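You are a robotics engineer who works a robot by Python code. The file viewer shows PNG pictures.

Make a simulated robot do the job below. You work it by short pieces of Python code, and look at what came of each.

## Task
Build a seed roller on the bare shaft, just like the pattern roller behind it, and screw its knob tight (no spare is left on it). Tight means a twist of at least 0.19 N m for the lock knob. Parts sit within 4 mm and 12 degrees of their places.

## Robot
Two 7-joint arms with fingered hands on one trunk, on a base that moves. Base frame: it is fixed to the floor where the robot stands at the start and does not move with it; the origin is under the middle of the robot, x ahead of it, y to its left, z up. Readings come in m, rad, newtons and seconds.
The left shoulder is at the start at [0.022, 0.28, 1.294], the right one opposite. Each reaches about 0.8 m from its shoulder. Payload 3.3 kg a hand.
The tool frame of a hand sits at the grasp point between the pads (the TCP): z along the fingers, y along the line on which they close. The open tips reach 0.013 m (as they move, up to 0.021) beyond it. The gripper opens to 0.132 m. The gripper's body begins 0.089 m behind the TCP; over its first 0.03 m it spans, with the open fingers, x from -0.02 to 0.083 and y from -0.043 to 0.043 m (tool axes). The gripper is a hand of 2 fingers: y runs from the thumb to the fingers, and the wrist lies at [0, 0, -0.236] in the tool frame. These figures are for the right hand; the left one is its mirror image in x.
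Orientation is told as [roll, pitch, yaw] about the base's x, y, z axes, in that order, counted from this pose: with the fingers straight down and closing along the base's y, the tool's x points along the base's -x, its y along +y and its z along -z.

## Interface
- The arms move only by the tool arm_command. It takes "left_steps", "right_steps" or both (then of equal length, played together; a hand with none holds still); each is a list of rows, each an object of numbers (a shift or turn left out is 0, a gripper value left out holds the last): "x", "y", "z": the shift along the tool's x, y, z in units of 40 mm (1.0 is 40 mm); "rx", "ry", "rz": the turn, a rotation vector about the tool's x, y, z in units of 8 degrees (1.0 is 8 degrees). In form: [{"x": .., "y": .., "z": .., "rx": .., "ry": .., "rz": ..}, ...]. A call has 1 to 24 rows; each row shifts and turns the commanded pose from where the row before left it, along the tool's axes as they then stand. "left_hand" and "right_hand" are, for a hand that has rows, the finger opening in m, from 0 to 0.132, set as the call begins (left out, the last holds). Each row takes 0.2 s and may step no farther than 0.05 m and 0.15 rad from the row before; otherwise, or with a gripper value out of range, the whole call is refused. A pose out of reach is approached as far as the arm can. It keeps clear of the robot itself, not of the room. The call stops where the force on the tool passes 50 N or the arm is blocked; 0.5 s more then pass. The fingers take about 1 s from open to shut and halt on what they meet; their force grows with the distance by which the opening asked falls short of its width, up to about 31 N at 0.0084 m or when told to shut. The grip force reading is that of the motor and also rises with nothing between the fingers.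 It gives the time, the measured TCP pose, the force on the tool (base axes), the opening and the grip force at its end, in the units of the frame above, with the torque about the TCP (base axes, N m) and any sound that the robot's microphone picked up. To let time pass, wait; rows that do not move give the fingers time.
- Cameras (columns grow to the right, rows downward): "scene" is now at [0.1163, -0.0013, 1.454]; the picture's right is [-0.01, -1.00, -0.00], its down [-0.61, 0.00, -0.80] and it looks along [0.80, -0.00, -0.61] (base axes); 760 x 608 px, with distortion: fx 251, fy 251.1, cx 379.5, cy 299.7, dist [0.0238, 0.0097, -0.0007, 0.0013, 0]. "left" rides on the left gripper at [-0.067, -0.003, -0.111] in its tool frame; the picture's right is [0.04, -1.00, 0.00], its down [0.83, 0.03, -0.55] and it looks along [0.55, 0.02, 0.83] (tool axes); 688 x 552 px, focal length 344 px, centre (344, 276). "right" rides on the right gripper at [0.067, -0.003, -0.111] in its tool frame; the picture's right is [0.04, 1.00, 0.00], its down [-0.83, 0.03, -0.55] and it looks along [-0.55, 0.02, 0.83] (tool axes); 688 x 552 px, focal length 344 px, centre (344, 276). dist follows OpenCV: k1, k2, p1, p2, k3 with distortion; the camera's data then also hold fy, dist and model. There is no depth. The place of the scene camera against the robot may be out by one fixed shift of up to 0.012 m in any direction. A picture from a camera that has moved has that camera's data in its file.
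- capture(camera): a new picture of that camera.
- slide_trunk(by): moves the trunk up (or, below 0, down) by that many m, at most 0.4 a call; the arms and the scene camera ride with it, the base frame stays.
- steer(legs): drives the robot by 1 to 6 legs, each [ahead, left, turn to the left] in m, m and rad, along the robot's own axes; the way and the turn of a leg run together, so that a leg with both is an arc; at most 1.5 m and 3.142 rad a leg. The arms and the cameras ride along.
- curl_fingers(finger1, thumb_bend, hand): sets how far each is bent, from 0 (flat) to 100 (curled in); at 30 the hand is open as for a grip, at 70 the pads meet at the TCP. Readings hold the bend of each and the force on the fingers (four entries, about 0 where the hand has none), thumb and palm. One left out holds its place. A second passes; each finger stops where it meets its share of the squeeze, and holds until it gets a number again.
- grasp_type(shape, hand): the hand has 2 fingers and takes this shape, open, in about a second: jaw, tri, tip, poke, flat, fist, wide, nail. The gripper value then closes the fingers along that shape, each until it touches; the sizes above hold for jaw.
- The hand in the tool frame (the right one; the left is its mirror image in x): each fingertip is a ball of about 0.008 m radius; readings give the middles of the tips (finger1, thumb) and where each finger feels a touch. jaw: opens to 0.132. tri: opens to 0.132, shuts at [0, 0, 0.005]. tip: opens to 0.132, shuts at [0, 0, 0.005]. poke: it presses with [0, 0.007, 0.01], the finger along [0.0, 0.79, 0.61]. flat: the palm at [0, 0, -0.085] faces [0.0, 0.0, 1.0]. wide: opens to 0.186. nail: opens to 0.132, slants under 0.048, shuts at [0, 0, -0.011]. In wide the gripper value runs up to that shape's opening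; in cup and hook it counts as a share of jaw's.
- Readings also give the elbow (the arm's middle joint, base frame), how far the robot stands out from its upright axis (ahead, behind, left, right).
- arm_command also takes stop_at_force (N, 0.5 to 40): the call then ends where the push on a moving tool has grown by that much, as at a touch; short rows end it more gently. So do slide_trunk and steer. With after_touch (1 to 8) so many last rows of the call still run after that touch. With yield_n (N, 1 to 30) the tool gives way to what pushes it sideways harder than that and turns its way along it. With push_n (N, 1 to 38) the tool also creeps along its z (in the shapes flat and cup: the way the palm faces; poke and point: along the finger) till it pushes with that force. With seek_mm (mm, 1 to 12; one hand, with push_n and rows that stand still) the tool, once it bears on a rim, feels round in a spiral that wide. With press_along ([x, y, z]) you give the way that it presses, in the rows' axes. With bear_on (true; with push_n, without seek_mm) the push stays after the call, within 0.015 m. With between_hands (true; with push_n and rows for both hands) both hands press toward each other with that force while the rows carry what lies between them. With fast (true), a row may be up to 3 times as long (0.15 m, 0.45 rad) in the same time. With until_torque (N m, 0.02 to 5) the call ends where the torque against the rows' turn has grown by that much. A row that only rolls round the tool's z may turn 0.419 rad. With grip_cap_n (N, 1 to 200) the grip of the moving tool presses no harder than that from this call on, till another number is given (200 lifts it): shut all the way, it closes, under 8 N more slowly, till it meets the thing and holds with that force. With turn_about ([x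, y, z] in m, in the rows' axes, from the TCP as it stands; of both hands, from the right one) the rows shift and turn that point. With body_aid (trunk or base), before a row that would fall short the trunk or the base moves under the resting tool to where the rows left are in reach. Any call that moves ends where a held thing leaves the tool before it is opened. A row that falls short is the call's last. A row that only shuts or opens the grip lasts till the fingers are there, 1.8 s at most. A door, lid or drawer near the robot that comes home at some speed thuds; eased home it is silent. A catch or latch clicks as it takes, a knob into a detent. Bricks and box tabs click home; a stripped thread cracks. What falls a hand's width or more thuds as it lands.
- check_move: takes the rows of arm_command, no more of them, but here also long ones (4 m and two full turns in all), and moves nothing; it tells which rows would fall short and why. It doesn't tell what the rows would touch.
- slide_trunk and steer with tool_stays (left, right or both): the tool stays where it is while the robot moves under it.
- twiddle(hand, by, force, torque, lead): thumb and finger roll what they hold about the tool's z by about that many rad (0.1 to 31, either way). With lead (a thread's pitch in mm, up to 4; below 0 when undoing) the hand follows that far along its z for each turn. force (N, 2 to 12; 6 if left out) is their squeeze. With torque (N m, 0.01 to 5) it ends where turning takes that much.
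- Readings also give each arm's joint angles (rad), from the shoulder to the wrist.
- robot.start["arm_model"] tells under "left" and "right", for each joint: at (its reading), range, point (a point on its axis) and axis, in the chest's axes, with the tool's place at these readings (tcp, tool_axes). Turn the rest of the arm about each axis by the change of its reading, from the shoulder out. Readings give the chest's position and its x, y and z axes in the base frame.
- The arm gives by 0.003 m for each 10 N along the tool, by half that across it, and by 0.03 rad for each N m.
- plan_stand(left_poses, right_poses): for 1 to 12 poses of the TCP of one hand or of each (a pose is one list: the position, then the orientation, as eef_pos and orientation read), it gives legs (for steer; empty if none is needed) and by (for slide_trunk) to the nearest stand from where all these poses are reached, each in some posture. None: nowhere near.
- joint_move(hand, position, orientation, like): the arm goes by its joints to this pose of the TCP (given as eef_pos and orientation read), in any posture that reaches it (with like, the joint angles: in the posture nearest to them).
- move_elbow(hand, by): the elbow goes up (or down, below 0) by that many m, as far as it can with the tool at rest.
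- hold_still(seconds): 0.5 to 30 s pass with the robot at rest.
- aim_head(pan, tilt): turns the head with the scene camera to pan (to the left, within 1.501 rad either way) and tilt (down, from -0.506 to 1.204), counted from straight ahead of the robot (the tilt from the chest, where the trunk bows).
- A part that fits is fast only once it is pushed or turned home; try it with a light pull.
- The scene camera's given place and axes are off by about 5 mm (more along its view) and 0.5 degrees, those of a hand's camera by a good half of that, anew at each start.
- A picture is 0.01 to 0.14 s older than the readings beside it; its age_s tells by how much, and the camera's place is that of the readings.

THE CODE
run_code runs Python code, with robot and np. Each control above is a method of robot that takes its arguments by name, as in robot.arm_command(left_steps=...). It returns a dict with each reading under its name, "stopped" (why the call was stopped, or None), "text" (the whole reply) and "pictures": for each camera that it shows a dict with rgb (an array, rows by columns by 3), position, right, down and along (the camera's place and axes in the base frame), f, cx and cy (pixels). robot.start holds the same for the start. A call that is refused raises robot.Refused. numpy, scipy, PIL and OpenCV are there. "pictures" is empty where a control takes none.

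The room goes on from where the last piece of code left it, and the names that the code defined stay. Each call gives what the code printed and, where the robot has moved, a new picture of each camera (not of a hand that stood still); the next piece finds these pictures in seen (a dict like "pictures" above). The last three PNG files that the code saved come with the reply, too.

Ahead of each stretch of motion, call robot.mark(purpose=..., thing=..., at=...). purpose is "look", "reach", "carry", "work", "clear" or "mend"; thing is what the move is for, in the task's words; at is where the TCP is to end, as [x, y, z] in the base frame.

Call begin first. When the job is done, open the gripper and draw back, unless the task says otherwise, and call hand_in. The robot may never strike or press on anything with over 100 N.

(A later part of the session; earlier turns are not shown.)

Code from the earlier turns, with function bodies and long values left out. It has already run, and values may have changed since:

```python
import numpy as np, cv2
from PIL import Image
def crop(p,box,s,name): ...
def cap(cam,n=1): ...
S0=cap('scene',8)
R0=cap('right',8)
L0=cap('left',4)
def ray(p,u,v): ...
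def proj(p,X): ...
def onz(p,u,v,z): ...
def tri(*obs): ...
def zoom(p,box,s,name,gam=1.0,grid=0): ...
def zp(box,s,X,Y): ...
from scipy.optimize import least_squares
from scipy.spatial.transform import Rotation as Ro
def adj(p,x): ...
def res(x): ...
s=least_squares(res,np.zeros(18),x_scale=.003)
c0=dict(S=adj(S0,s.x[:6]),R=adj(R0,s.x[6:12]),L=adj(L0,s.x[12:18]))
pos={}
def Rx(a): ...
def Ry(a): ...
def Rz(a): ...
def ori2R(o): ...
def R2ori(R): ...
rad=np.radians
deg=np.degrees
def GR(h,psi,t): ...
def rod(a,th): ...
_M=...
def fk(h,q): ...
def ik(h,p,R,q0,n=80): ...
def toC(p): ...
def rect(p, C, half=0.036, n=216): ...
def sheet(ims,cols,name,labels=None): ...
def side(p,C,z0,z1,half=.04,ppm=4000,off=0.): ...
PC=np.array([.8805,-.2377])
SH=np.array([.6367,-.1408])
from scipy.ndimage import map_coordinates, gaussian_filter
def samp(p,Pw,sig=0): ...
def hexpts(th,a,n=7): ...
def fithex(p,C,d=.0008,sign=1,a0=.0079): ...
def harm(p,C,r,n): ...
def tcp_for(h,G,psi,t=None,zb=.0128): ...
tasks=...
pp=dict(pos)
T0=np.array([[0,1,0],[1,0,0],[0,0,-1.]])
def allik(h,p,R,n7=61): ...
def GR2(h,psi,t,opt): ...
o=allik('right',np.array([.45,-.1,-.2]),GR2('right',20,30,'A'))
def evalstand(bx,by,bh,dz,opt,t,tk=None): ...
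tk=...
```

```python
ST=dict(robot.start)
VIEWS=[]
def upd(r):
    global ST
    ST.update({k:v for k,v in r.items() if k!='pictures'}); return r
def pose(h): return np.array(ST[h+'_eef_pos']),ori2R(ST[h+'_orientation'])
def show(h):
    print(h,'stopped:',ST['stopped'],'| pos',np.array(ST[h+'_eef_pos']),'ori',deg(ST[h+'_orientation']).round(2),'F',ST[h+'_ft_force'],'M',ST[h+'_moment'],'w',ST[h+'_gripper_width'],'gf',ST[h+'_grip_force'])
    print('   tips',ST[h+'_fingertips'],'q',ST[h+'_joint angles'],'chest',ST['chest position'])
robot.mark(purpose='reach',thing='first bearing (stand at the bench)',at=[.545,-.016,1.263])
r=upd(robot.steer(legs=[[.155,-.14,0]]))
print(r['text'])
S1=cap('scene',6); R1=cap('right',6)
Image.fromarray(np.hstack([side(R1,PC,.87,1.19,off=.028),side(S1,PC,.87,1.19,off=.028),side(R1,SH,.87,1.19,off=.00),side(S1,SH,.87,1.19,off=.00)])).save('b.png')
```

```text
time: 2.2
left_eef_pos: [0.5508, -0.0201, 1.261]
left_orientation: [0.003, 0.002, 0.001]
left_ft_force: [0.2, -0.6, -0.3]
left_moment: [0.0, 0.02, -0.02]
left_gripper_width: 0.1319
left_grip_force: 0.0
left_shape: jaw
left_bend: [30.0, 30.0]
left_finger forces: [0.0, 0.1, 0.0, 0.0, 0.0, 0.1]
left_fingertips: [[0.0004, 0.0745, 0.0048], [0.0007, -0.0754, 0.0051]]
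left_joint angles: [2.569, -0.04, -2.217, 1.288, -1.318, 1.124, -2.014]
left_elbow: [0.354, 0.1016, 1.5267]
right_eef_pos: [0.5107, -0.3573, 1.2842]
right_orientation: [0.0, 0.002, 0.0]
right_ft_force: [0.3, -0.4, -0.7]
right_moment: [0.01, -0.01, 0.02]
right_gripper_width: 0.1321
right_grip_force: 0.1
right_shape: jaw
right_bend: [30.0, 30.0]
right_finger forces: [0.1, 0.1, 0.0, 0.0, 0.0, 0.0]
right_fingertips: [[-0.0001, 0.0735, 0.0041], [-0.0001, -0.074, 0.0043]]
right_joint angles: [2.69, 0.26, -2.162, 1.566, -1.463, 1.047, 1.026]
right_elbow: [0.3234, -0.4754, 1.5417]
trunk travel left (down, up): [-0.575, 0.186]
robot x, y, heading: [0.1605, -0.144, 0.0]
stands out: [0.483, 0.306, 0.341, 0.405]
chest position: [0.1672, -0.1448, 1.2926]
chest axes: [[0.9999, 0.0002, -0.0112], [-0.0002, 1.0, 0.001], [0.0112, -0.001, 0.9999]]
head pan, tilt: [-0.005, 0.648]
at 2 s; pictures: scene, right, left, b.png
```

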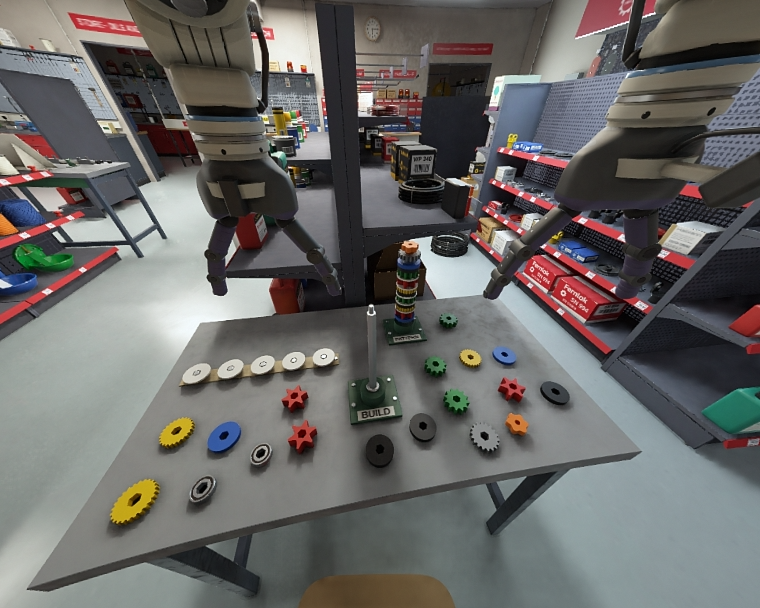

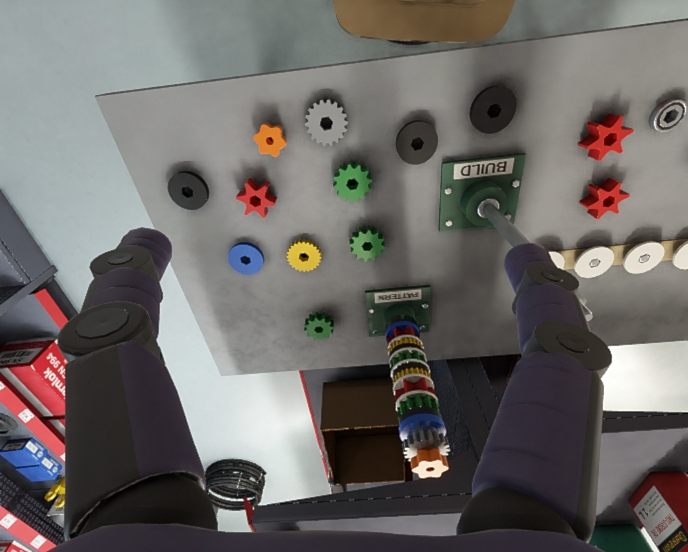

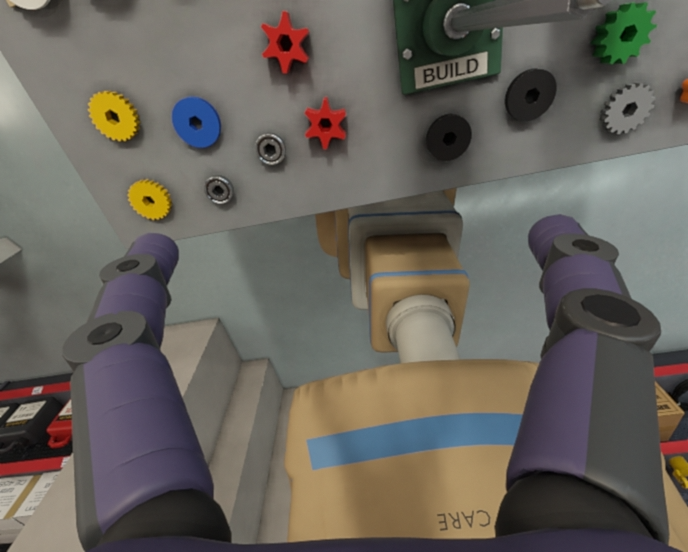

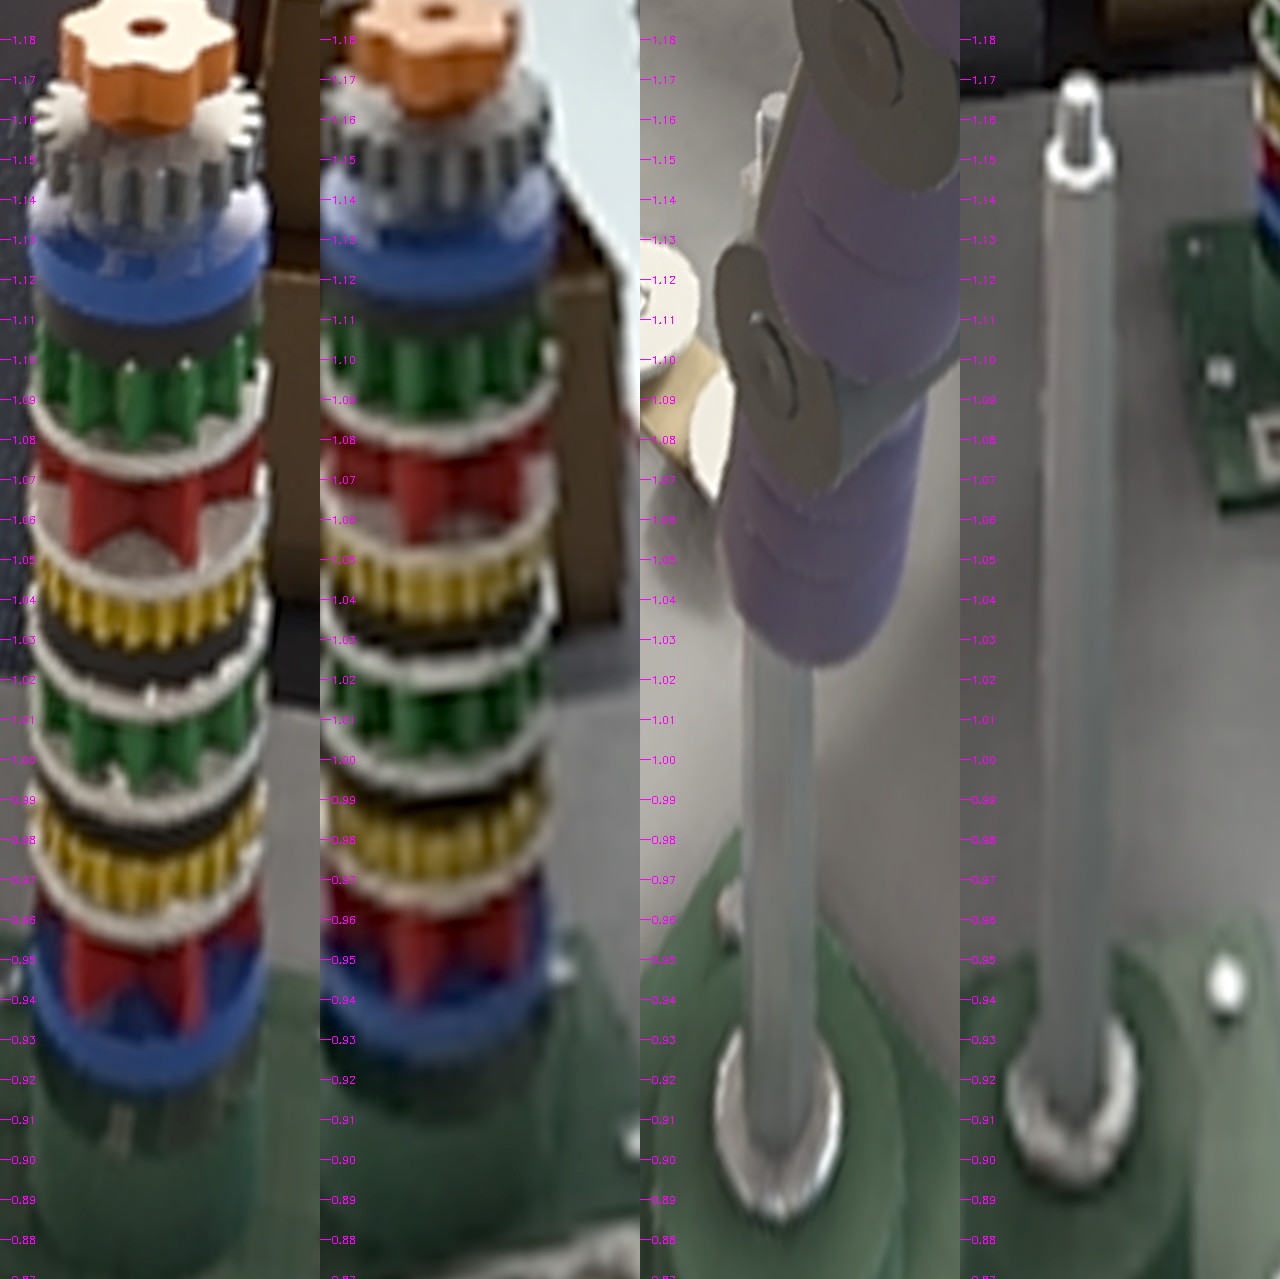

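```python
L1=cap('left',6)
CAL={k:np.zeros(6) for k in('scene','left','right')}
def cor(p,x=None):
    x=CAL[p['cam']] if x is None else x
    B=np.c_[p['right'],p['down'],p['along']]; U,_,Vt=np.linalg.svd(B); B=U@Vt
    q=dict(p); q['position']=np.array(p['position'])+B@x[:3]
    B2=B@Ro.from_rotvec(x[3:6]).as_matrix(); q['right'],q['down'],q['along']=B2.T
    return q
for p,c in((S0,'scene'),(S1,'scene'),(R0,'right'),(R1,'right'),(L0,'left'),(L1,'left')): p['cam']=c
for k,c,i,p in(('scene','S',0,S0),('right','R',6,R0),('left','L',12,L0)):
    B=np.c_[p['right'],p['down'],p['along']]; CAL[k]=np.r_[B.T@s.x[i:i+3],B.T@s.x[i+3:i+6]]
def findhex(p,C,rng_=.006,d=.0008,a0=.008):
    g=p['rgb'].astype(float).mean(2); best=None
    offs=np.array([[a,b,0] for a in np.arange(-rng_,rng_+1e-6,.001) for b in np.arange(-rng_,rng_+1e-6,.001)])
    for th in rad([0,15,30,45]):
        Pp,N=hexpts(th,a0,3)
        def f(Q):
            uv=proj(p,(Q[None]+offs[:,None]+C).reshape(-1,3)); return map_coordinates(g,[uv[:,1],uv[:,0]],order=1,mode='nearest').reshape(len(offs),-1)
        v=np.sqrt(np.maximum(f(Pp+.001*N)-f(Pp-.001*N),0)).mean(1)
        if best is None or v.max()>best[0]: best=(v.max(),offs[v.argmax()])
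    return fithex(p,np.array(C)+best[1],d,a0=a0)
OBS=[]; ims=[];lab=[]
skip={'R0':['blackC','w3','w4'],'S0':[],'S1':[],'R1':['yelA','yelB','bearA','blueA','w4','w5'],'L0':None,'L1':['w1','w2','w3','w4','w5','greenB','greenC','yelC','blueB','redC','blackC','knob']}
for vn,p in(('R0',R0),('R1',R1),('L0',L0),('L1',L1),('S0',S0),('S1',S1)):
    q=cor(p)
    for n in pos:
        if vn=='L0':
            if n not in('yelA','bearA'): continue
        elif n in skip[vn]: continue
        if n[0]=='w' or n=='knob': continue
        C,th,a,sc_=findhex(q,pos[n],.008 if vn[1]=='1' else .003)
        OBS.append(dict(v=vn,p=p,n=n,uv=proj(q,C)[0],th=th,sc=sc_))
        if vn[1]=='1': ims.append(rect(q,C,n=150)); lab.append('%s %s %.0f'%(vn,n,th))
sheet(ims,9,'a.png',lab)
typ=lambda n:n.rstrip('ABC12345')
def bundle(verbose=True):
    nm=sorted({o['n'] for o in OBS}); ty=sorted({typ(n) for n in nm}); cams=['scene','left','right']
    x0=np.r_[np.concatenate([CAL[c] for c in cams]),np.concatenate([pos[n][:2] for n in nm]),[np.mean([pos[n][2] for n in nm if typ(n)==t]) for t in ty]]
    byv={}
    for o in OBS: byv.setdefault(o['v'],[]).append(o)
    def un(x):
        return {c:x[6*i:6*i+6] for i,c in enumerate(cams)},{n:np.r_[x[18+2*i:20+2*i],x[18+2*len(nm)+ty.index(typ(n))]] for i,n in enumerate(nm)}
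    def rs(x):
        cal,ps=un(x); r=[]
        for v,os_ in byv.items():
            p=os_[0]['p']; q=cor(p,cal[p['cam']]); X=np.array([ps[o['n']] for o in os_])
            dist=np.linalg.norm(X-q['position'],axis=1)
            sg=np.hypot(.35,.00015*q['f']/dist)
            r+=list(((proj(q,X)-[o['uv'] for o in os_])/sg[:,None]).ravel())
        r+=list(cal['scene']/np.array([.008,.008,.01,.008,.008,.008]))
        for c in('left','right'): r+=list(cal[c]/np.array([.002,.002,.003,.004,.004,.004]))
        return np.array(r)
    s_=least_squares(rs,x0,x_scale=.002,loss='soft_l1'); cal,ps=un(s_.x)
    CAL.update(cal); pos.update(ps)
    if verbose:
        sd=np.sqrt(np.diag(np.linalg.inv(s_.jac.T@s_.jac)))
        for i,c in enumerate(cams): print(c,(cal[c]*1e3).round(1),'+-',(sd[6*i:6*i+6]*1e3).round(1))
        for v,os_ in byv.items():
            q=cor(os_[0]['p']); e=np.array([proj(q,pos[o['n']])[0]-o['uv'] for o in os_]); print(v,len(os_),'rms',np.sqrt((e**2).mean()).round(2),'mean',e.mean(0).round(2),[(o['n'],k.round(1)) for o,k in zip(os_,e) if np.abs(k).max()>1.2])
    return nm
nm=bundle()
for n in nm: print(n,pos[n],[(o['v'],round(o['th'])) for o in OBS if o['n']==n and o['v'][0]!='S'])
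```

```text
scene [6.8 3.6 3.4 0.9 9.9 2.5] +- [2.  2.7 2.1 3.  1.6 1.6]
left [ 0.3  0.4  2.5 -3.1 -1.3  6.7] +- [1.6 1.8 2.5 4.1 2.1 1.8]
right [ 0.6  1.2 -0.5 -1.9 -2.5  0.6] +- [1.6 2.2 2.1 2.6 1.9 1.3]
R0 16 rms 0.13 mean [-0.12  0.01] []
R1 13 rms 0.21 mean [ 0.16 -0.03] []
L0 2 rms 0.64 mean [-0.02  0.9 ] []
L1 11 rms 0.11 mean [-0.   -0.07] []
S0 17 rms 0.14 mean [-0.15 -0.02] []
S1 17 rms 0.16 mean [0.15 0.02] []
bearA [0.4503 0.1677 0.8917] [('R0', 30), ('L0', 32), ('L1', 32)]
bearB [0.5034 0.0838 0.8917] [('R0', 5), ('R1', 4), ('L1', 59)]
blackA [ 0.5062 -0.1564  0.8917] [('R0', 46), ('R1', 44), ('L1', 45)]
blackB [ 0.5522 -0.2525  0.8917] [('R0', 49), ('R1', 48), ('L1', 48)]
blackC [ 0.6348 -0.5901  0.8917] [('R1', 48)]
blueA [0.5407 0.1745 0.89  ] [('R0', 48), ('L1', 46)]
blueB [ 0.7534 -0.5168  0.89  ] [('R0', 6), ('R1', 2)]
greenA [ 0.6109 -0.341   0.8993] [('R0', 40), ('R1', 44), ('L1', 42)]
greenB [ 0.7138 -0.3114  0.8993] [('R0', 31), ('R1', 30)]
greenC [ 0.8997 -0.3911  0.8993] [('R0', 45), ('R1', 39)]
grey [ 0.5305 -0.3805  0.8916] [('R0', 48), ('R1', 45), ('L1', 44)]
redA [0.5333 0.0061 0.9048] [('R0', 30), ('R1', 25), ('L1', 26)]
redB [0.6206 0.0449 0.9048] [('R0', 21), ('R1', 22), ('L1', 24)]
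redC [ 0.6403 -0.4852  0.9048] [('R0', 50), ('R1', 53)]
yelA [0.44   0.2729 0.8922] [('R0', 24), ('L0', 23), ('L1', 22)]
yelB [0.553  0.2777 0.8922] [('R0', 53), ('L1', 54)]
yelC [ 0.7424 -0.4164  0.8922] [('R0', 49), ('R1', 44)]
at 2 s; pictures: a.png
```

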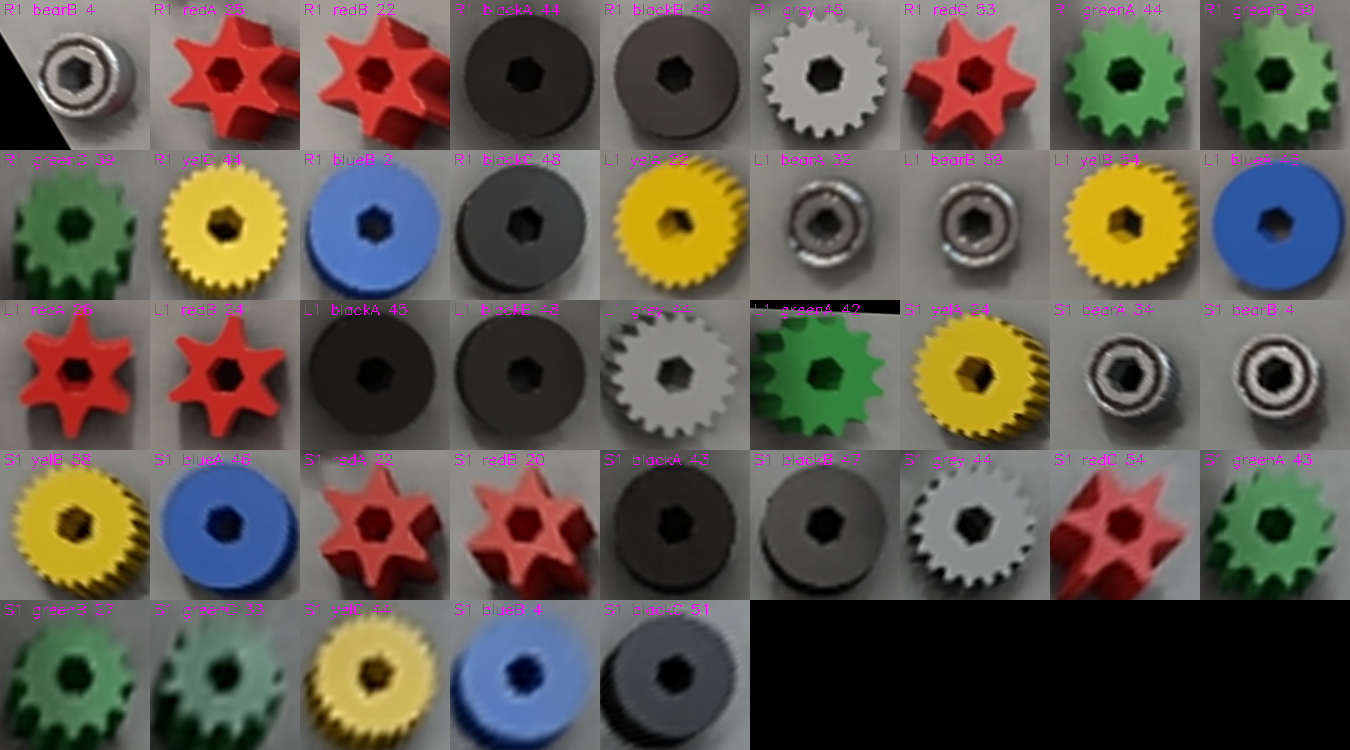

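```python
zoom(L1,(420,0,620,60),7,'a.png',.8,10)
zoom(S1,(350,295,400,400),10,'b.png',.8,10)
zoom(R1,(460,180,540,260),10,'c.png',.8,10)
```

```text
at 2 s; pictures: a.png, b.png, c.png
```

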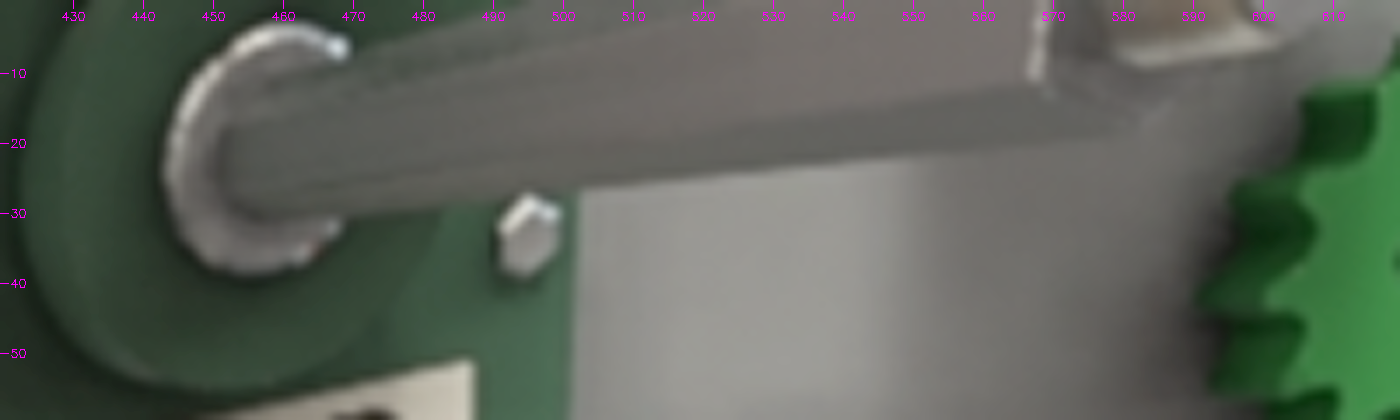

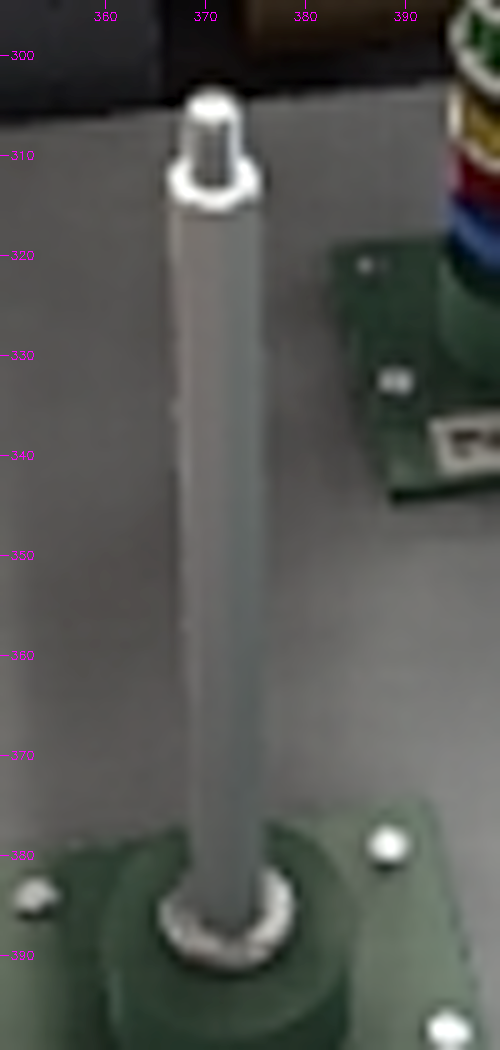

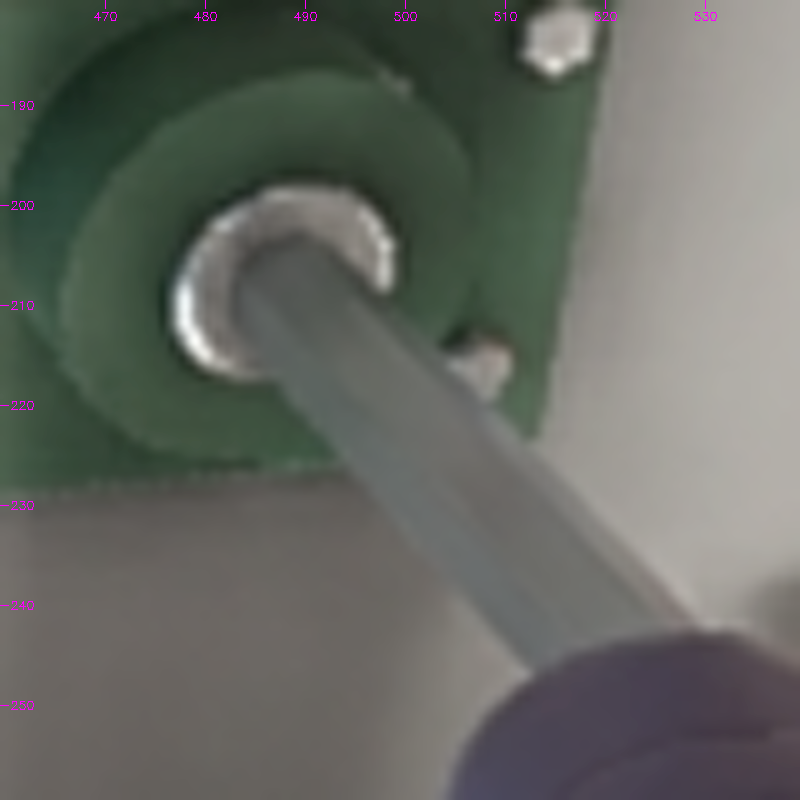

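```python
cS0,cS1,cR0,cR1,cL1=[cor(p) for p in(S0,S1,R0,R1,L1)]
foot=tri((cS0,422.5,336.2),(cR0,378.7,293),(cS1,372.2,385.8),(cR1,488,207.5),(cL1,457.5,20.5)); print('foot',foot)
print('tip',tri((cS0,433.8,261),(cR0,397,423.5),(cS1,370.6,305)))
print('shoulder',tri((cS0,432.6,267.6),(cR0,395.4,410),(cS1,370.9,312.3)))
print('knobP',tri((cS0,451.2,220.4),(cR0,312.7,522.6),(cR1,430,467)))
zt=1.153
a=[onz(cL1,*zp((420,0),7,X,Y),zt) for X,Y in((1043,0),(1036,82),(1140,128),(1210,75))]
for i in range(3): d=a[i+1]-a[i]; print(a[i],np.linalg.norm(d),deg(np.arctan2(d[1],d[0]))%60)
print([onz(cL1,*uv,.885) for uv in((402,93),(499,72))])
Image.fromarray(np.hstack([rect(cL1,np.r_[foot[0][:2],zt],.02,400),rect(cS1,np.r_[foot[0][:2],zt],.02,400),rect(cR0,np.r_[foot[0][:2],zt],.02,400)])).save('a.png')
```

```text
foot (array([ 0.6305, -0.1418,  0.9242]), [0.0008, 0.0, 0.0005, 0.0004, 0.0004])
tip (array([ 0.63  , -0.1421,  1.1695]), [0.0003, 0.0003, 0.0001])
shoulder (array([ 0.6305, -0.1419,  1.152 ]), [0.0003, 0.0003, 0.0004])
knobP (array([ 0.8675, -0.238 ,  1.1769]), [0.0013, 0.0001, 0.0013])
[ 0.6289 -0.1336  1.153 ] 0.004757737471566349 11.65322135001702
[ 0.6243 -0.1346  1.153 ] 0.008909864004518564 10.03728248655446
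[ 0.6212 -0.1429  1.153 ] 0.004910010642676238 5.677030900403743
[array([ 0.5617, -0.0924,  0.885 ]), array([ 0.579 , -0.2093,  0.885 ])]
at 2 s; pictures: a.png
```

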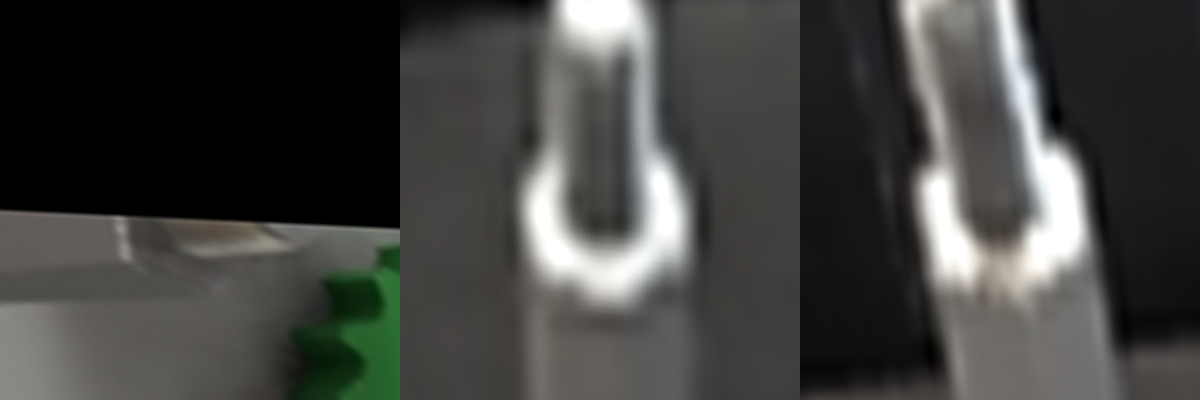

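```python
SH=np.array([.6303,-.1419]); THS=8.5; PC=np.array([.8675,-.238]); ZT=.880
ZB=.0125
def HP(h,G,psi,t=30):
    R=GR2(h,psi,t,'A'); return np.array(G,float)-R[:,2]*ZB,R
CMD={h:pose(h) for h in('left','right')}
KEY={'left':[CMD['left'][0]+[0,0,-ZB],-180.,0.],'right':[CMD['right'][0]+[0,0,-ZB],0.,0.]}
WID={'left':.132,'right':.132}
def bez(P_,u):
    P_=[np.array(p,float) for p in P_]
    while len(P_)>1: P_=[a*(1-u)+b*u for a,b in zip(P_[:-1],P_[1:])]
    return P_[0]
def sm(u,a=0,b=1): u=np.clip((u-a)/(b-a),0,1); return u*u*(3-2*u)
def seg(k0,k1,ctrl=(),a=0,b=1,n=120):
    return [[bez([k0[0],*ctrl,k1[0]],u),k0[1]+(k1[1]-k0[1])*sm(u,a,b),k0[2]+(k1[2]-k0[2])*sm(u,a,b)] for u in np.linspace(0,1,n)]
def timed(h,keys,v=.04,w=.13,N=None,ein=2,eout=3):
    ps=[HP(h,*k) for k in keys]
    d=np.r_[0,np.cumsum([max(np.linalg.norm(b[0]-a[0])/v,Ro.from_matrix(a[1].T@b[1]).magnitude()/w,1e-9) for a,b in zip(ps[:-1],ps[1:])])]
    def prof(n): i=np.arange(n); return np.minimum(1,np.minimum((i+1)/(ein+1),(n-i)/(eout+1)))
    n=N or 1
    while N is None and prof(n).sum()<d[-1]: n+=1
    s_=np.cumsum(prof(n)); s_*=d[-1]/s_[-1]
    K=np.array([np.r_[k[0],k[1],k[2]] for k in keys])
    o=np.array([np.interp(s_,d,K[:,j]) for j in range(5)]).T
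    return [[r[:3],r[3],r[4]] for r in o]
def torows(h,keys):
    p,R=CMD[h]; rows=[]
    for k in keys:
        p2,R2=HP(h,*k); dp=R.T@(p2-p)/.04; rv=Ro.from_matrix(R.T@R2).as_rotvec()/rad(8)
        rows.append(dict(zip(('x','y','z','rx','ry','rz'),[float(v) for v in np.r_[dp,rv]]))); p,R=p2,R2
    return rows
STACK=[.924]
def handpts(h,k,w):
    p,R=HP(h,*k); sx=1 if h=='right' else -1; y=w/2+.008; L=[]
    for s_ in(1,-1):
        for u in np.linspace(0,1,7): L.append([0,s_*((1-u)*y+u*.03+.012*np.sin(np.pi*u)),ZB-u*.1,.008+.008*u])
    for x in np.linspace(-.012,.075,7):
        for yy in np.linspace(-.035,.035,6):
            for z in(-.097,-.12): L.append([sx*x,yy,z,.01])
    for z in np.linspace(-.16,-.26,5): L.append([0,0,z,.047])
    L=np.array(L); return p+L[:,:3]@R.T,L[:,3]
def clear(h,keys,w,held=0,ign=()):
    out={}
    for k in keys:
        P_,r=handpts(h,k,w)
        if held:
            a=np.linspace(0,6.28,16); P_=np.vstack([P_,k[0]+np.c_[held*np.cos(a),held*np.sin(a),0*a-.008],k[0]+np.c_[held/2*np.cos(a),held/2*np.sin(a),0*a-.008]]); r=np.r_[r,np.full(32,.004)]
        ob=[('shaft',SH,.009,1.171),('stack',SH,.031,STACK[-1]),('pattern',PC,.032,1.18)]+[(n,pos[n][:2],.031 if typ(n) not in('bear','knob') else .021,pos[n][2]) for n in pos if n not in ign and n not in DONE]
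        for n,c,rr,zt in ob:
            dr=np.linalg.norm(P_[:,:2]-c,axis=1)-rr; dz=P_[:,2]-zt
            d=(np.where((dr>0)&(dz>0),np.hypot(dr,dz),np.maximum(dr,dz))-r).min(); out[n]=min(out.get(n,9),d)
        out['table']=min(out.get('table',9),(P_[:,2]-r).min()-ZT)
    return {n:round(float(d),3) for n,d in out.items() if d<.02}
DONE=[]; ERR={'left':[],'right':[]}
def go(plans,widths=None,**kw):
    args={}
    for h,keys in plans.items():
        args[h+'_steps']=torows(h,keys)
        if widths and h in widths: args[h+'_hand']=float(widths[h]); WID[h]=widths[h]
    r=upd(robot.arm_command(**args,**kw))
    for h,keys in plans.items():
        p,R=HP(h,*keys[-1]); pm,Rm=pose(h); e=pm-p; er=deg(Ro.from_matrix(Rm@R.T).as_rotvec())
        print('%s t=%.1f stop=%s err mm %s deg %s F %s w %.4f gf %s q %s'%(h,r['time'],r['stopped'],(e*1e3).round(1),er.round(2),r[h+'_ft_force'],r[h+'_gripper_width'],r[h+'_grip_force'],np.round(r[h+'_joint angles'],2)))
        if r['stopped'] is None and np.linalg.norm(e)<.006: CMD[h]=(p,R); KEY[h]=list(keys[-1]); ERR[h].append(np.r_[e*1e3,er])
        else:
            CMD[h]=(pm,Rm); KEY[h]=[pm+Rm[:,2]*ZB,keys[-1][1],keys[-1][2]]; print('   RESYNC',KEY[h])
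    for l in r['text'].split('\n'):
        if any(w in l.lower() for w in('sound','heard','click','thud','short','crack')): print('   >>',l)
    return r
def chk(plans):
    print(robot.check_move(**{h+'_steps':torows(h,k) for h,k in plans.items()})['text'])
def back(h,G,psi,d,t=30): return np.array(G)-HP(h,G,psi,t)[1][:,2]*d
psi=-51; G=np.r_[pos['bearB'][:2],.889]; H=back('left',G,psi,.05)
k=timed('left',seg(KEY['left'],[H,psi,30],[KEY['left'][0]+[-.03,.08,-.03],back('left',G,psi,.16)],0,.95),w=.14)
print(len(k),clear('left',k,.1)); chk({'left':k})
```

```text
21 {}
every row is in reach
left fingertips at the last pose, as now bent (base frame): [[0.426, 0.062, 0.941], [0.542, 0.155, 0.941]]
at 2 s; pictures: scene
```

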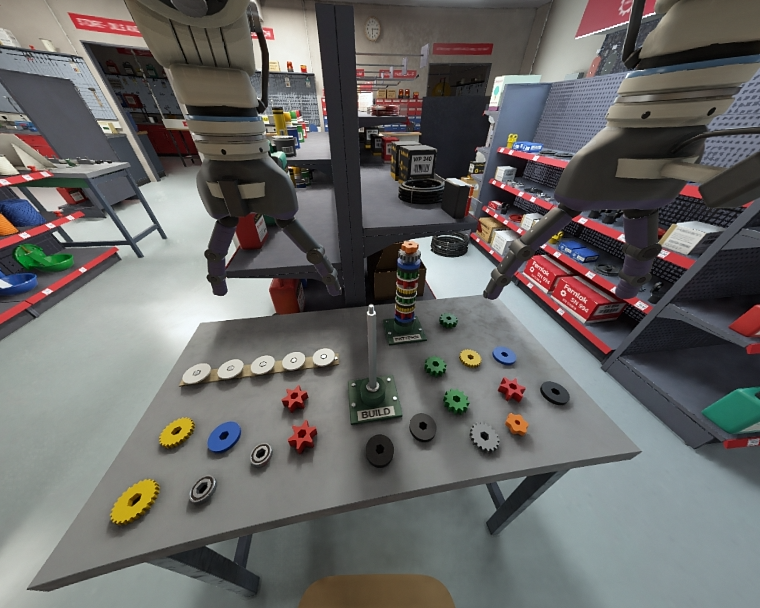

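```python
robot.mark(purpose='reach',thing='first bearing',at=[float(v) for v in HP('left',G,psi)[0]])
r=go({'left':k},{'left':.06}); show('left')
L2=cap('left',4); L2['cam']='left'
```

```text
left t=7.6 stop=None err mm [-1.5  1.   3.1] deg [-0.2   0.03  0.06] F [-0.4, 0.2, 0.0] w 0.0601 gf 0.2 q [ 1.7   1.19 -2.18  2.34 -0.62 -0.35  0.  ]
left stopped: None | pos [0.4823 0.1091 0.9462] ori [  0.17  30.14 129.14] F [-0.4, 0.2, 0.0] M [-0.03, -0.02, -0.03] w 0.0601 gf 0.2
   tips [[-0.0005, 0.0383, 0.0054], [0.0001, -0.0385, 0.0057]] q [1.702, 1.192, -2.176, 2.339, -0.62, -0.347, 0.0] chest [0.1655, -0.1405, 1.2908]
at 8 s; pictures: scene, left
```

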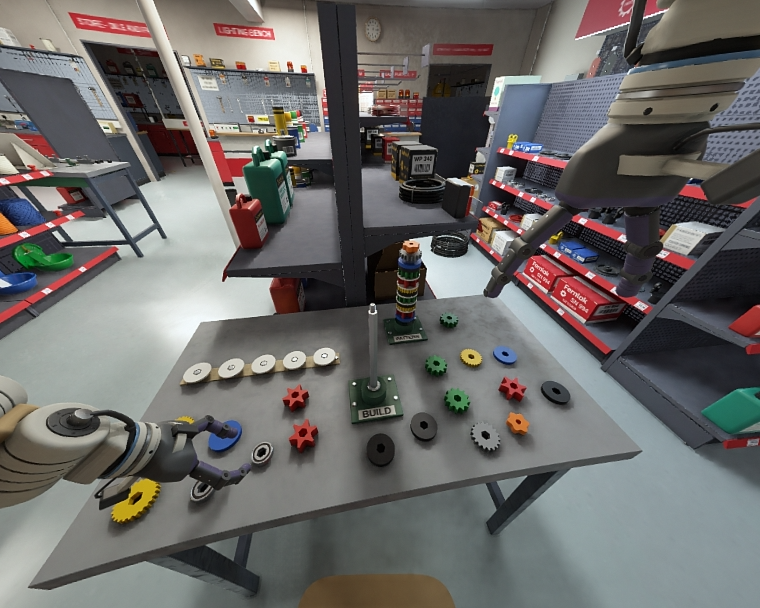

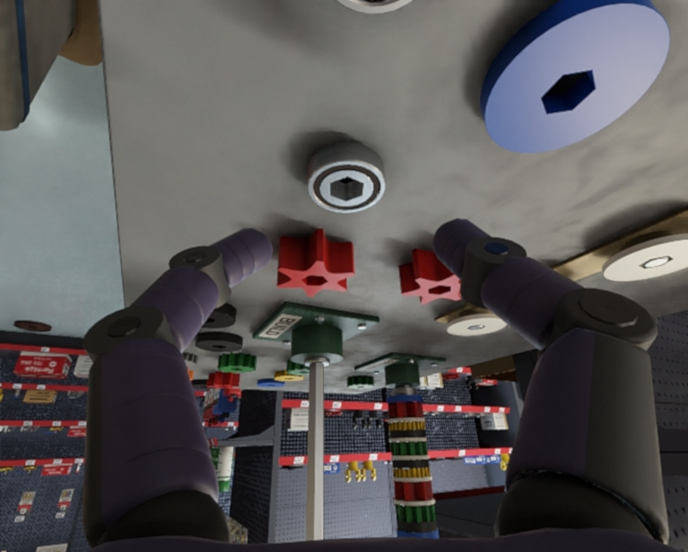

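```python
ZB=.0055
def resync(h):
    pm,Rm=pose(h); CMD[h]=(pm,Rm); KEY[h]=[pm+Rm[:,2]*ZB,KEY[h][1],KEY[h][2]]
resync('left'); resync('right')
def addview(vn,p,names,rng_=.005,save='a.png'):
    q=cor(p); ims=[];lab=[]
    for n in names:
        d=np.linalg.norm(pos[n]-q['position'])
        C,th,a,sc_=findhex(q,pos[n],rng_); C,th,a,sc_=fithex(q,C,d=max(.0004,d*.0016),a0=a*1e-3)
        OBS.append(dict(v=vn,p=p,n=n,uv=proj(q,C)[0],th=th,sc=sc_))
        print(n,((C-pos[n])*1e3).round(1),'th %.1f a %.2f sc %.0f'%(th,a,sc_))
        im=rect(q,C,n=324); hp=[(162-4500*a*1e-3/.866*np.sin(rad(th+60*i)),162-4500*a*1e-3/.866*np.cos(rad(th+60*i))) for i in range(6)]
        for x,y in hp: cv2.circle(im,(int(x),int(y)),1,(0,255,0),-1)
        ims.append(im); lab.append(n)
    if save: sheet(ims,min(4,len(ims)),save,lab)
addview('L2',L2,['bearB','blueA','redA','redB'])
zoom(L2,(370,340,460,552),6,'b.png',.7)
q=cor(L2); print(proj(q,np.r_[SH,.924]),proj(q,np.r_[SH,1.05]))
print(ST['text'])
```

```text
bearB [-3.2  6.4  0. ] th 5.1 a 8.14 sc 83
blueA [-3.4  6.3  0. ] th 46.7 a 8.27 sc 115
redA [-3.4  7.5  0. ] th 25.9 a 7.78 sc 31
redB [-4.6  7.1  0. ] th 22.6 a 7.82 sc 43
[[315.8698 364.1675]] [[314.2043 492.4616]]
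time: 7.6
left_eef_pos: [0.4823, 0.1091, 0.9462]
left_orientation: [0.003, 0.526, 2.254]
left_ft_force: [-0.4, 0.2, 0.0]
left_moment: [-0.03, -0.02, -0.03]
left_gripper_width: 0.0601
left_grip_force: 0.2
left_shape: jaw
left_bend: [52.0, 52.0]
left_finger forces: [0.0, 0.1, 0.0, 0.0, 0.0, 0.1]
left_fingertips: [[-0.0005, 0.0383, 0.0054], [0.0001, -0.0385, 0.0057]]
left_joint angles: [1.702, 1.192, -2.176, 2.339, -0.62, -0.347, 0.0]
left_elbow: [0.3122, 0.3995, 1.2915]
right_eef_pos: [0.5105, -0.354, 1.2847]
right_orientation: [-0.002, 0.002, 0.0]
right_ft_force: [-0.6, 0.2, 0.2]
right_moment: [0.02, 0.02, 0.02]
right_gripper_width: 0.1321
right_grip_force: 0.0
right_shape: jaw
right_bend: [30.0, 30.0]
right_finger forces: [0.1, 0.0, 0.1, 0.0, 0.1, 0.0]
right_fingertips: [[-0.0001, 0.0735, 0.0041], [-0.0001, -0.074, 0.0043]]
right_joint angles: [2.693, 0.253, -2.169, 1.557, -1.466, 1.054, 1.014]
right_elbow: [0.3211, -0.4731, 1.546]
left joints allow a turn about the tool's z of: [2.967, -2.967]
trunk travel left (down, up): [-0.575, 0.186]
robot x, y, heading: [0.1602, -0.1438, 0.0]
stands out: [0.399, 0.306, 0.612, 0.4]
chest position: [0.1655, -0.1405, 1.2908]
chest axes: [[0.9999, 0.0002, -0.0104], [-0.0002, 1.0, -0.0011], [0.0104, 0.0011, 0.9999]]
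head pan, tilt: [-0.005, 0.648]
at 8 s; pictures: a.png, b.png
```

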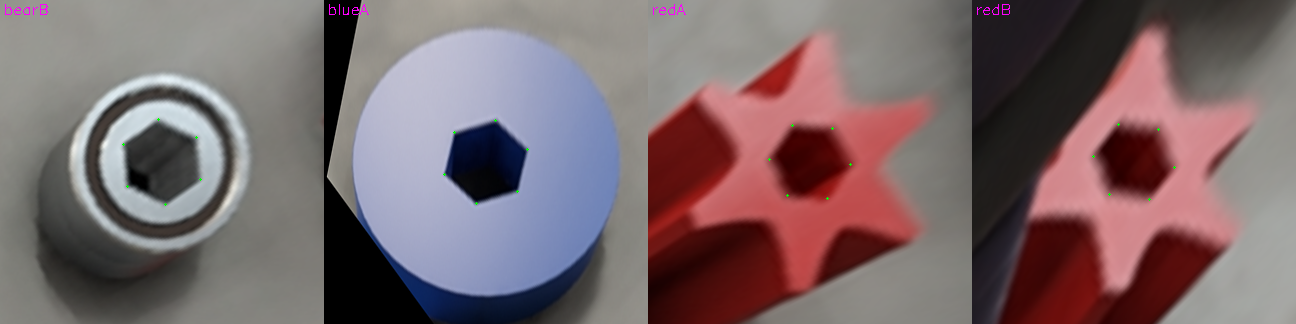

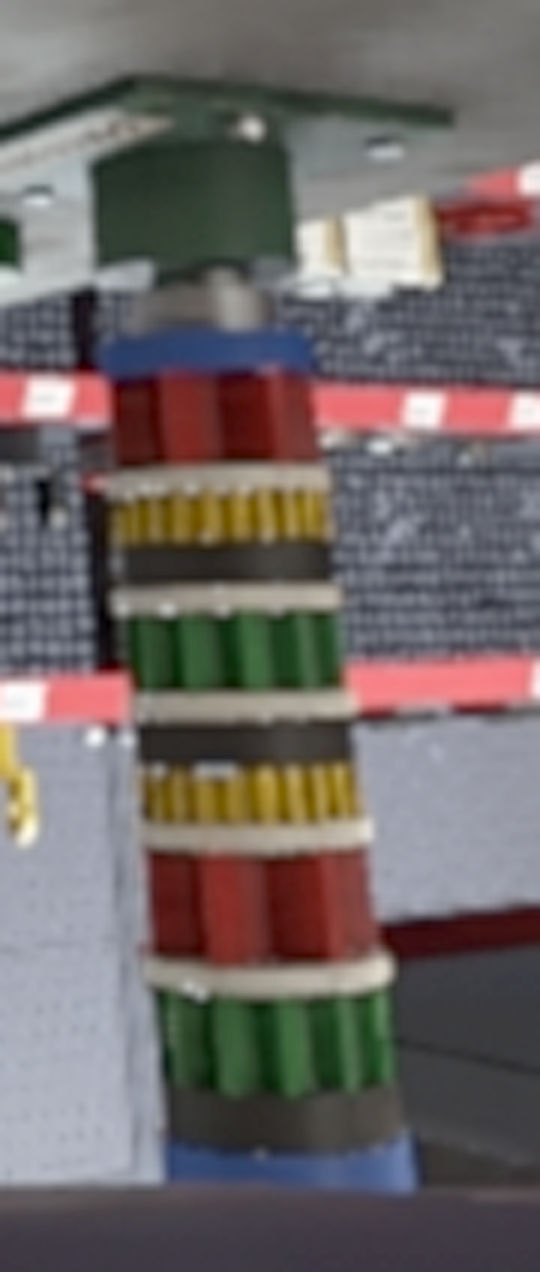

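```python
LINES=[]; DV={}; LEAN=np.zeros(2)
def corv(p,x,dv):
    q=cor(p,x); M=Ro.from_rotvec(dv[3:]).as_matrix(); c=p.get('tcp',q['position'])
    q['position']=c+M@(q['position']-c)+dv[:3]
    for k in('right','down','along'): q[k]=M@q[k]
    return q
def bundle(verbose=True,sp=.0006,sr=.0015):
    global SH
    nm=sorted({o['n'] for o in OBS}); ty=sorted({typ(n) for n in nm}); cams=['scene','left','right']
    byv={}
    for o in OBS: byv.setdefault(o['v'],dict(p=o['p'],o=[],l=[]))['o'].append(o)
    for o in LINES: byv.setdefault(o['v'],dict(p=o['p'],o=[],l=[]))['l'].append(o)
    vs=list(byv); i1=18+2*len(nm); i2=i1+len(ty); i3=i2+2
    x0=np.r_[np.concatenate([CAL[c] for c in cams]),np.concatenate([pos[n][:2] for n in nm]),[np.mean([pos[n][2] for n in nm if typ(n)==t]) for t in ty],SH,np.concatenate([DV.get(v,np.zeros(6)) for v in vs])]
    def un(x):
        return {c:x[6*i:6*i+6] for i,c in enumerate(cams)},{n:np.r_[x[18+2*i:20+2*i],x[i1+ty.index(typ(n))]] for i,n in enumerate(nm)},x[i2:i3],{v:x[i3+6*i:i3+6*i+6] for i,v in enumerate(vs)}
    def lres(q,sh,ls):
        out=[]
        for l in ls:
            o,d=ray(q,*l['uv']); n_=np.array([-d[1],d[0]])/np.hypot(*d[:2]); out.append((o[:2]-sh)@n_)
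        return np.array(out)
    def rs(x):
        cal,ps,sh,dv=un(x); r=[]
        for v,b in byv.items():
            p=b['p']; q=corv(p,cal[p['cam']],dv[v]); os_=b['o']
            if os_:
                X=np.array([ps[o['n']] for o in os_]); dist=np.linalg.norm(X-q['position'],axis=1)
                sg=np.hypot(.3,.00012*q['f']/dist)
                r+=list(((proj(q,X)-[o['uv'] for o in os_])/sg[:,None]).ravel())
            if b['l']: r+=list(lres(q,sh,b['l'])/np.hypot(.00015,.4/q['f']*np.linalg.norm(q['position'][:2]-sh)))
            r+=list(dv[v]/np.array([sp]*3+[sr]*3))
        r+=list(cal['scene']/np.array([.008,.008,.01,.008,.008,.008]))
        for c in('left','right'): r+=list(cal[c]/np.array([.0025,.0025,.004,.004,.004,.004]))
        r+=list((sh-[.63,-.142])/.02)
        return np.array(r)
    s_=least_squares(rs,x0,x_scale=.002,loss='soft_l1',f_scale=2); cal,ps,sh,dv=un(s_.x)
    CAL.update(cal); pos.update(ps); SH=sh.copy(); DV.update(dv)
    if verbose:
        sd=np.sqrt(np.diag(np.linalg.inv(s_.jac.T@s_.jac)))
        for i,c in enumerate(cams): print(c,(cal[c]*1e3).round(1),'+-',(sd[6*i:6*i+6]*1e3).round(1))
        print('SH',SH,'+-',(sd[i2:i3]*1e3).round(2),'z',dict(zip(ty,s_.x[i1:i2].round(4))),'+-',(sd[i1]*1e3).round(2),'cost',round(s_.cost,1))
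        for v,b in list(byv.items())[-8:]:
            q=corv(b['p'],cal[b['p']['cam']],dv[v]); os_=b['o']
            e=np.array([proj(q,pos[o['n']])[0]-o['uv'] for o in os_]) if os_ else np.zeros((1,2))
            print(v,len(os_),'rms',np.sqrt((e**2).mean()).round(2),'dv',(dv[v]*1e3).round(1),[(o['n'],k.round(1)) for o,k in zip(os_,e) if np.abs(k).max()>1.2],(lres(q,sh,b['l'])*1e3).round(2))
    return nm
def shaftline(vn,p,zs,hw=.016,add=True):
    q=cor(p); d=SH-q['position'][:2]; d/=np.linalg.norm(d); l=np.array([-d[1],d[0]]); out=[]
    a=np.arange(-hw,hw,.0001)
    for z in zs:
        pr=np.mean([samp(q,np.c_[SH+a[:,None]*l,np.full(len(a),zz)]) for zz in np.linspace(z-.004,z+.004,9)],0)
        g=np.linalg.norm(np.gradient(gaussian_filter(pr,(3,0)),axis=0),axis=1)
        an=deg(np.arctan2(l[1],l[0]))-THS; wd=2*.00866*np.cos(rad((an+30)%60-30))
        best=max(((np.sqrt(g[i]*g[i+k]),i,k) for k in range(int(wd*1e4)-8,int(wd*1e4)+9) for i in range(len(a)-k)))
        c=a[best[1]]+best[2]*.00005; out.append((round(z,3),round(c*1e3,2),best[2]/10,round(wd*1e3,1),round(best[0],1)))
        if add: LINES.append(dict(v=vn,p=p,uv=proj(q,np.r_[SH+c*l,z])[0]))
    print(vn,[tuple(map(float,o)) for o in out])
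shaftline('L2',L2,[.95,1.0,1.05]); shaftline('R0',R0,[.97,1.05,1.13]); shaftline('S1',S1,[.97,1.05,1.13]); shaftline('S0',S0,[.97,1.05]); shaftline('R1',R1,[.96,1.0])
S2=cap('scene',4); S2['cam']='scene'; R2=cap('right',4); R2['cam']='right'
addview('S2',S2,['redA','redB','blackA','blackB','grey','greenA','yelC','blueB','blackC'],save=None)
nm=bundle()
for n in('bearB','blueA','redA'): print(n,pos[n])
```

```text
L2 [(0.95, 0.6, 16.6, 15.8, 4.4), (1.0, 0.2, 16.2, 15.8, 6.2), (1.05, 0.35, 15.9, 15.8, 3.7)]
R0 [(0.97, 0.6, 15.8, 15.5, 1.1), (1.05, 0.2, 16.2, 15.5, 1.6), (1.13, 0.3, 16.2, 15.5, 3.2)]
S1 [(0.97, 0.25, 16.3, 15.9, 0.3), (1.05, 0.15, 16.7, 15.9, 1.2), (1.13, -0.15, 16.7, 15.9, 2.4)]
S0 [(0.97, -0.65, 17.9, 17.2, 1.1), (1.05, -1.15, 17.7, 17.2, 2.5)]
R1 [(0.96, -0.6, 17.8, 17.0, 1.9), (1.0, -0.8, 17.8, 17.0, 1.1)]
redA [-0.2  0.   0. ] th 22.4 a 8.34 sc 53
redB [-0.1 -0.2  0. ] th 24.4 a 7.96 sc 55
blackA [-0.1 -0.   0. ] th 48.1 a 8.16 sc 18
blackB [0.1 0.  0. ] th 53.8 a 8.37 sc 42
grey [ 0.1 -0.3  0. ] th 44.3 a 8.07 sc 85
greenA [0.3 0.3 0. ] th 44.4 a 8.06 sc 64
yelC [0.  1.4 0. ] th 46.4 a 8.05 sc 70
blueB [0.2 0.6 0. ] th 15.9 a 7.98 sc 60
blackC [0.6 0.9 0. ] th 33.6 a 8.23 sc 41
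scene [4.7 4.9 2.5 0.3 8.2 1.2] +- [1.3 2.2 2.3 2.8 2.2 1.9]
left [-1.7  1.7  4.6 -3.9 -0.2  3.8] +- [0.9 1.9 1.8 2.9 2.3 2.1]
right [ 2.2 -0.7 -0.1 -2.3  0.2 -1.5] +- [1.3 1.5 2.5 2.4 2.  2.1]
SH [ 0.6284 -0.1393] +- [1.21 0.89] z {'bear': np.float64(0.8911), 'black': np.float64(0.891), 'blue': np.float64(0.8888), 'green': np.float64(0.8988), 'grey': np.float64(0.8909), 'red': np.float64(0.9041), 'yel': np.float64(0.8914)} +- 2.47 cost 13.7
R0 16 rms 0.07 dv [-0.1 -0.2  0.1 -0.1  0.1 -0.9] [] [0.49 0.02 0.04]
R1 13 rms 0.07 dv [ 0.   0.3 -0.2 -0.  -0.4  1.2] [] [-0.11 -0.31]
L0 2 rms 0.06 dv [-0.3  0.  -0.  -0.   0.9  0. ] [] []
L1 11 rms 0.1 dv [ 0.3  0.1  0.2  0.1 -0.5 -1.1] [] []
S0 17 rms 0.08 dv [ 0.   0.  -0.   0.   0.1  0.2] [] [ 0.09 -0.39]
S1 17 rms 0.09 dv [ 0.  -0.1 -0.  -0.2 -0.   0. ] [] [ 0.25  0.16 -0.12]
L2 4 rms 0.12 dv [ 0.1 -0.2 -0.1 -0.1 -0.   0.7] [] [-0.04 -0.33 -0.08]
S2 9 rms 0.1 dv [-0.   0.   0.1  0.1 -0.1 -0.5] [] []
bearB [0.5009 0.0861 0.8911]
blueA [0.5383 0.1773 0.8888]
redA [0.5311 0.0087 0.9041]
at 8 s; pictures: none, as the robot has not moved
```

```python
def sphere_outline(q,C,r=.008,n=40):
    d=C-q['position']; D=np.linalg.norm(d); d/=D; u=np.cross(d,q['right']); u/=np.linalg.norm(u); v=np.cross(d,u)
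    a=np.linspace(0,2*np.pi,n,endpoint=False); rr=r*np.sqrt(1-r*r/D/D)
    return proj(q,C-d*r*r/D+rr*(np.cos(a)[:,None]*u+np.sin(a)[:,None]*v))
def tipsview(p,ps,tips,half=40,s=5):
    q=cor(p); ims=[]
    for t in tips:
        C=ps[0]+ps[1]@np.array(t); c=proj(q,C)[0].round().astype(int); box=(c[0]-half,c[1]-half,c[0]+half,c[1]+half)
        im=zoom(p,box,s,None,.8)
        for u,v in sphere_outline(q,C): cv2.circle(im,(int((u-box[0]+.5)*s),int((v-box[1]+.5)*s)),1,(0,255,0),-1)
        ims.append(im)
    return ims
s0=robot.start
ims=tipsview(L2,pose('left'),ST['left_fingertips'])+tipsview(L0,(np.array(s0['left_eef_pos']),ori2R(s0['left_orientation'])),s0['left_fingertips'])+tipsview(R2,pose('right'),ST['right_fingertips'])
sheet(ims,2,'a.png')
for p,h in((L2,'left'),(R2,'right')):
    pm,Rm=pose(h); print(Rm.T@(p['position']-pm),Rm.T@np.c_[p['right'],p['down'],p['along']])
```

```text
[-0.0671 -0.0035 -0.1111] [[ 0.0423  0.8319  0.5532]
 [-0.9991  0.0344  0.0247]
 [ 0.0015 -0.5538  0.8326]]
[ 0.0679 -0.0042 -0.112 ] [[ 0.0412 -0.8318 -0.5536]
 [ 0.9992  0.0334  0.0242]
 [-0.0016 -0.554   0.8324]]
at 8 s; pictures: a.png
```

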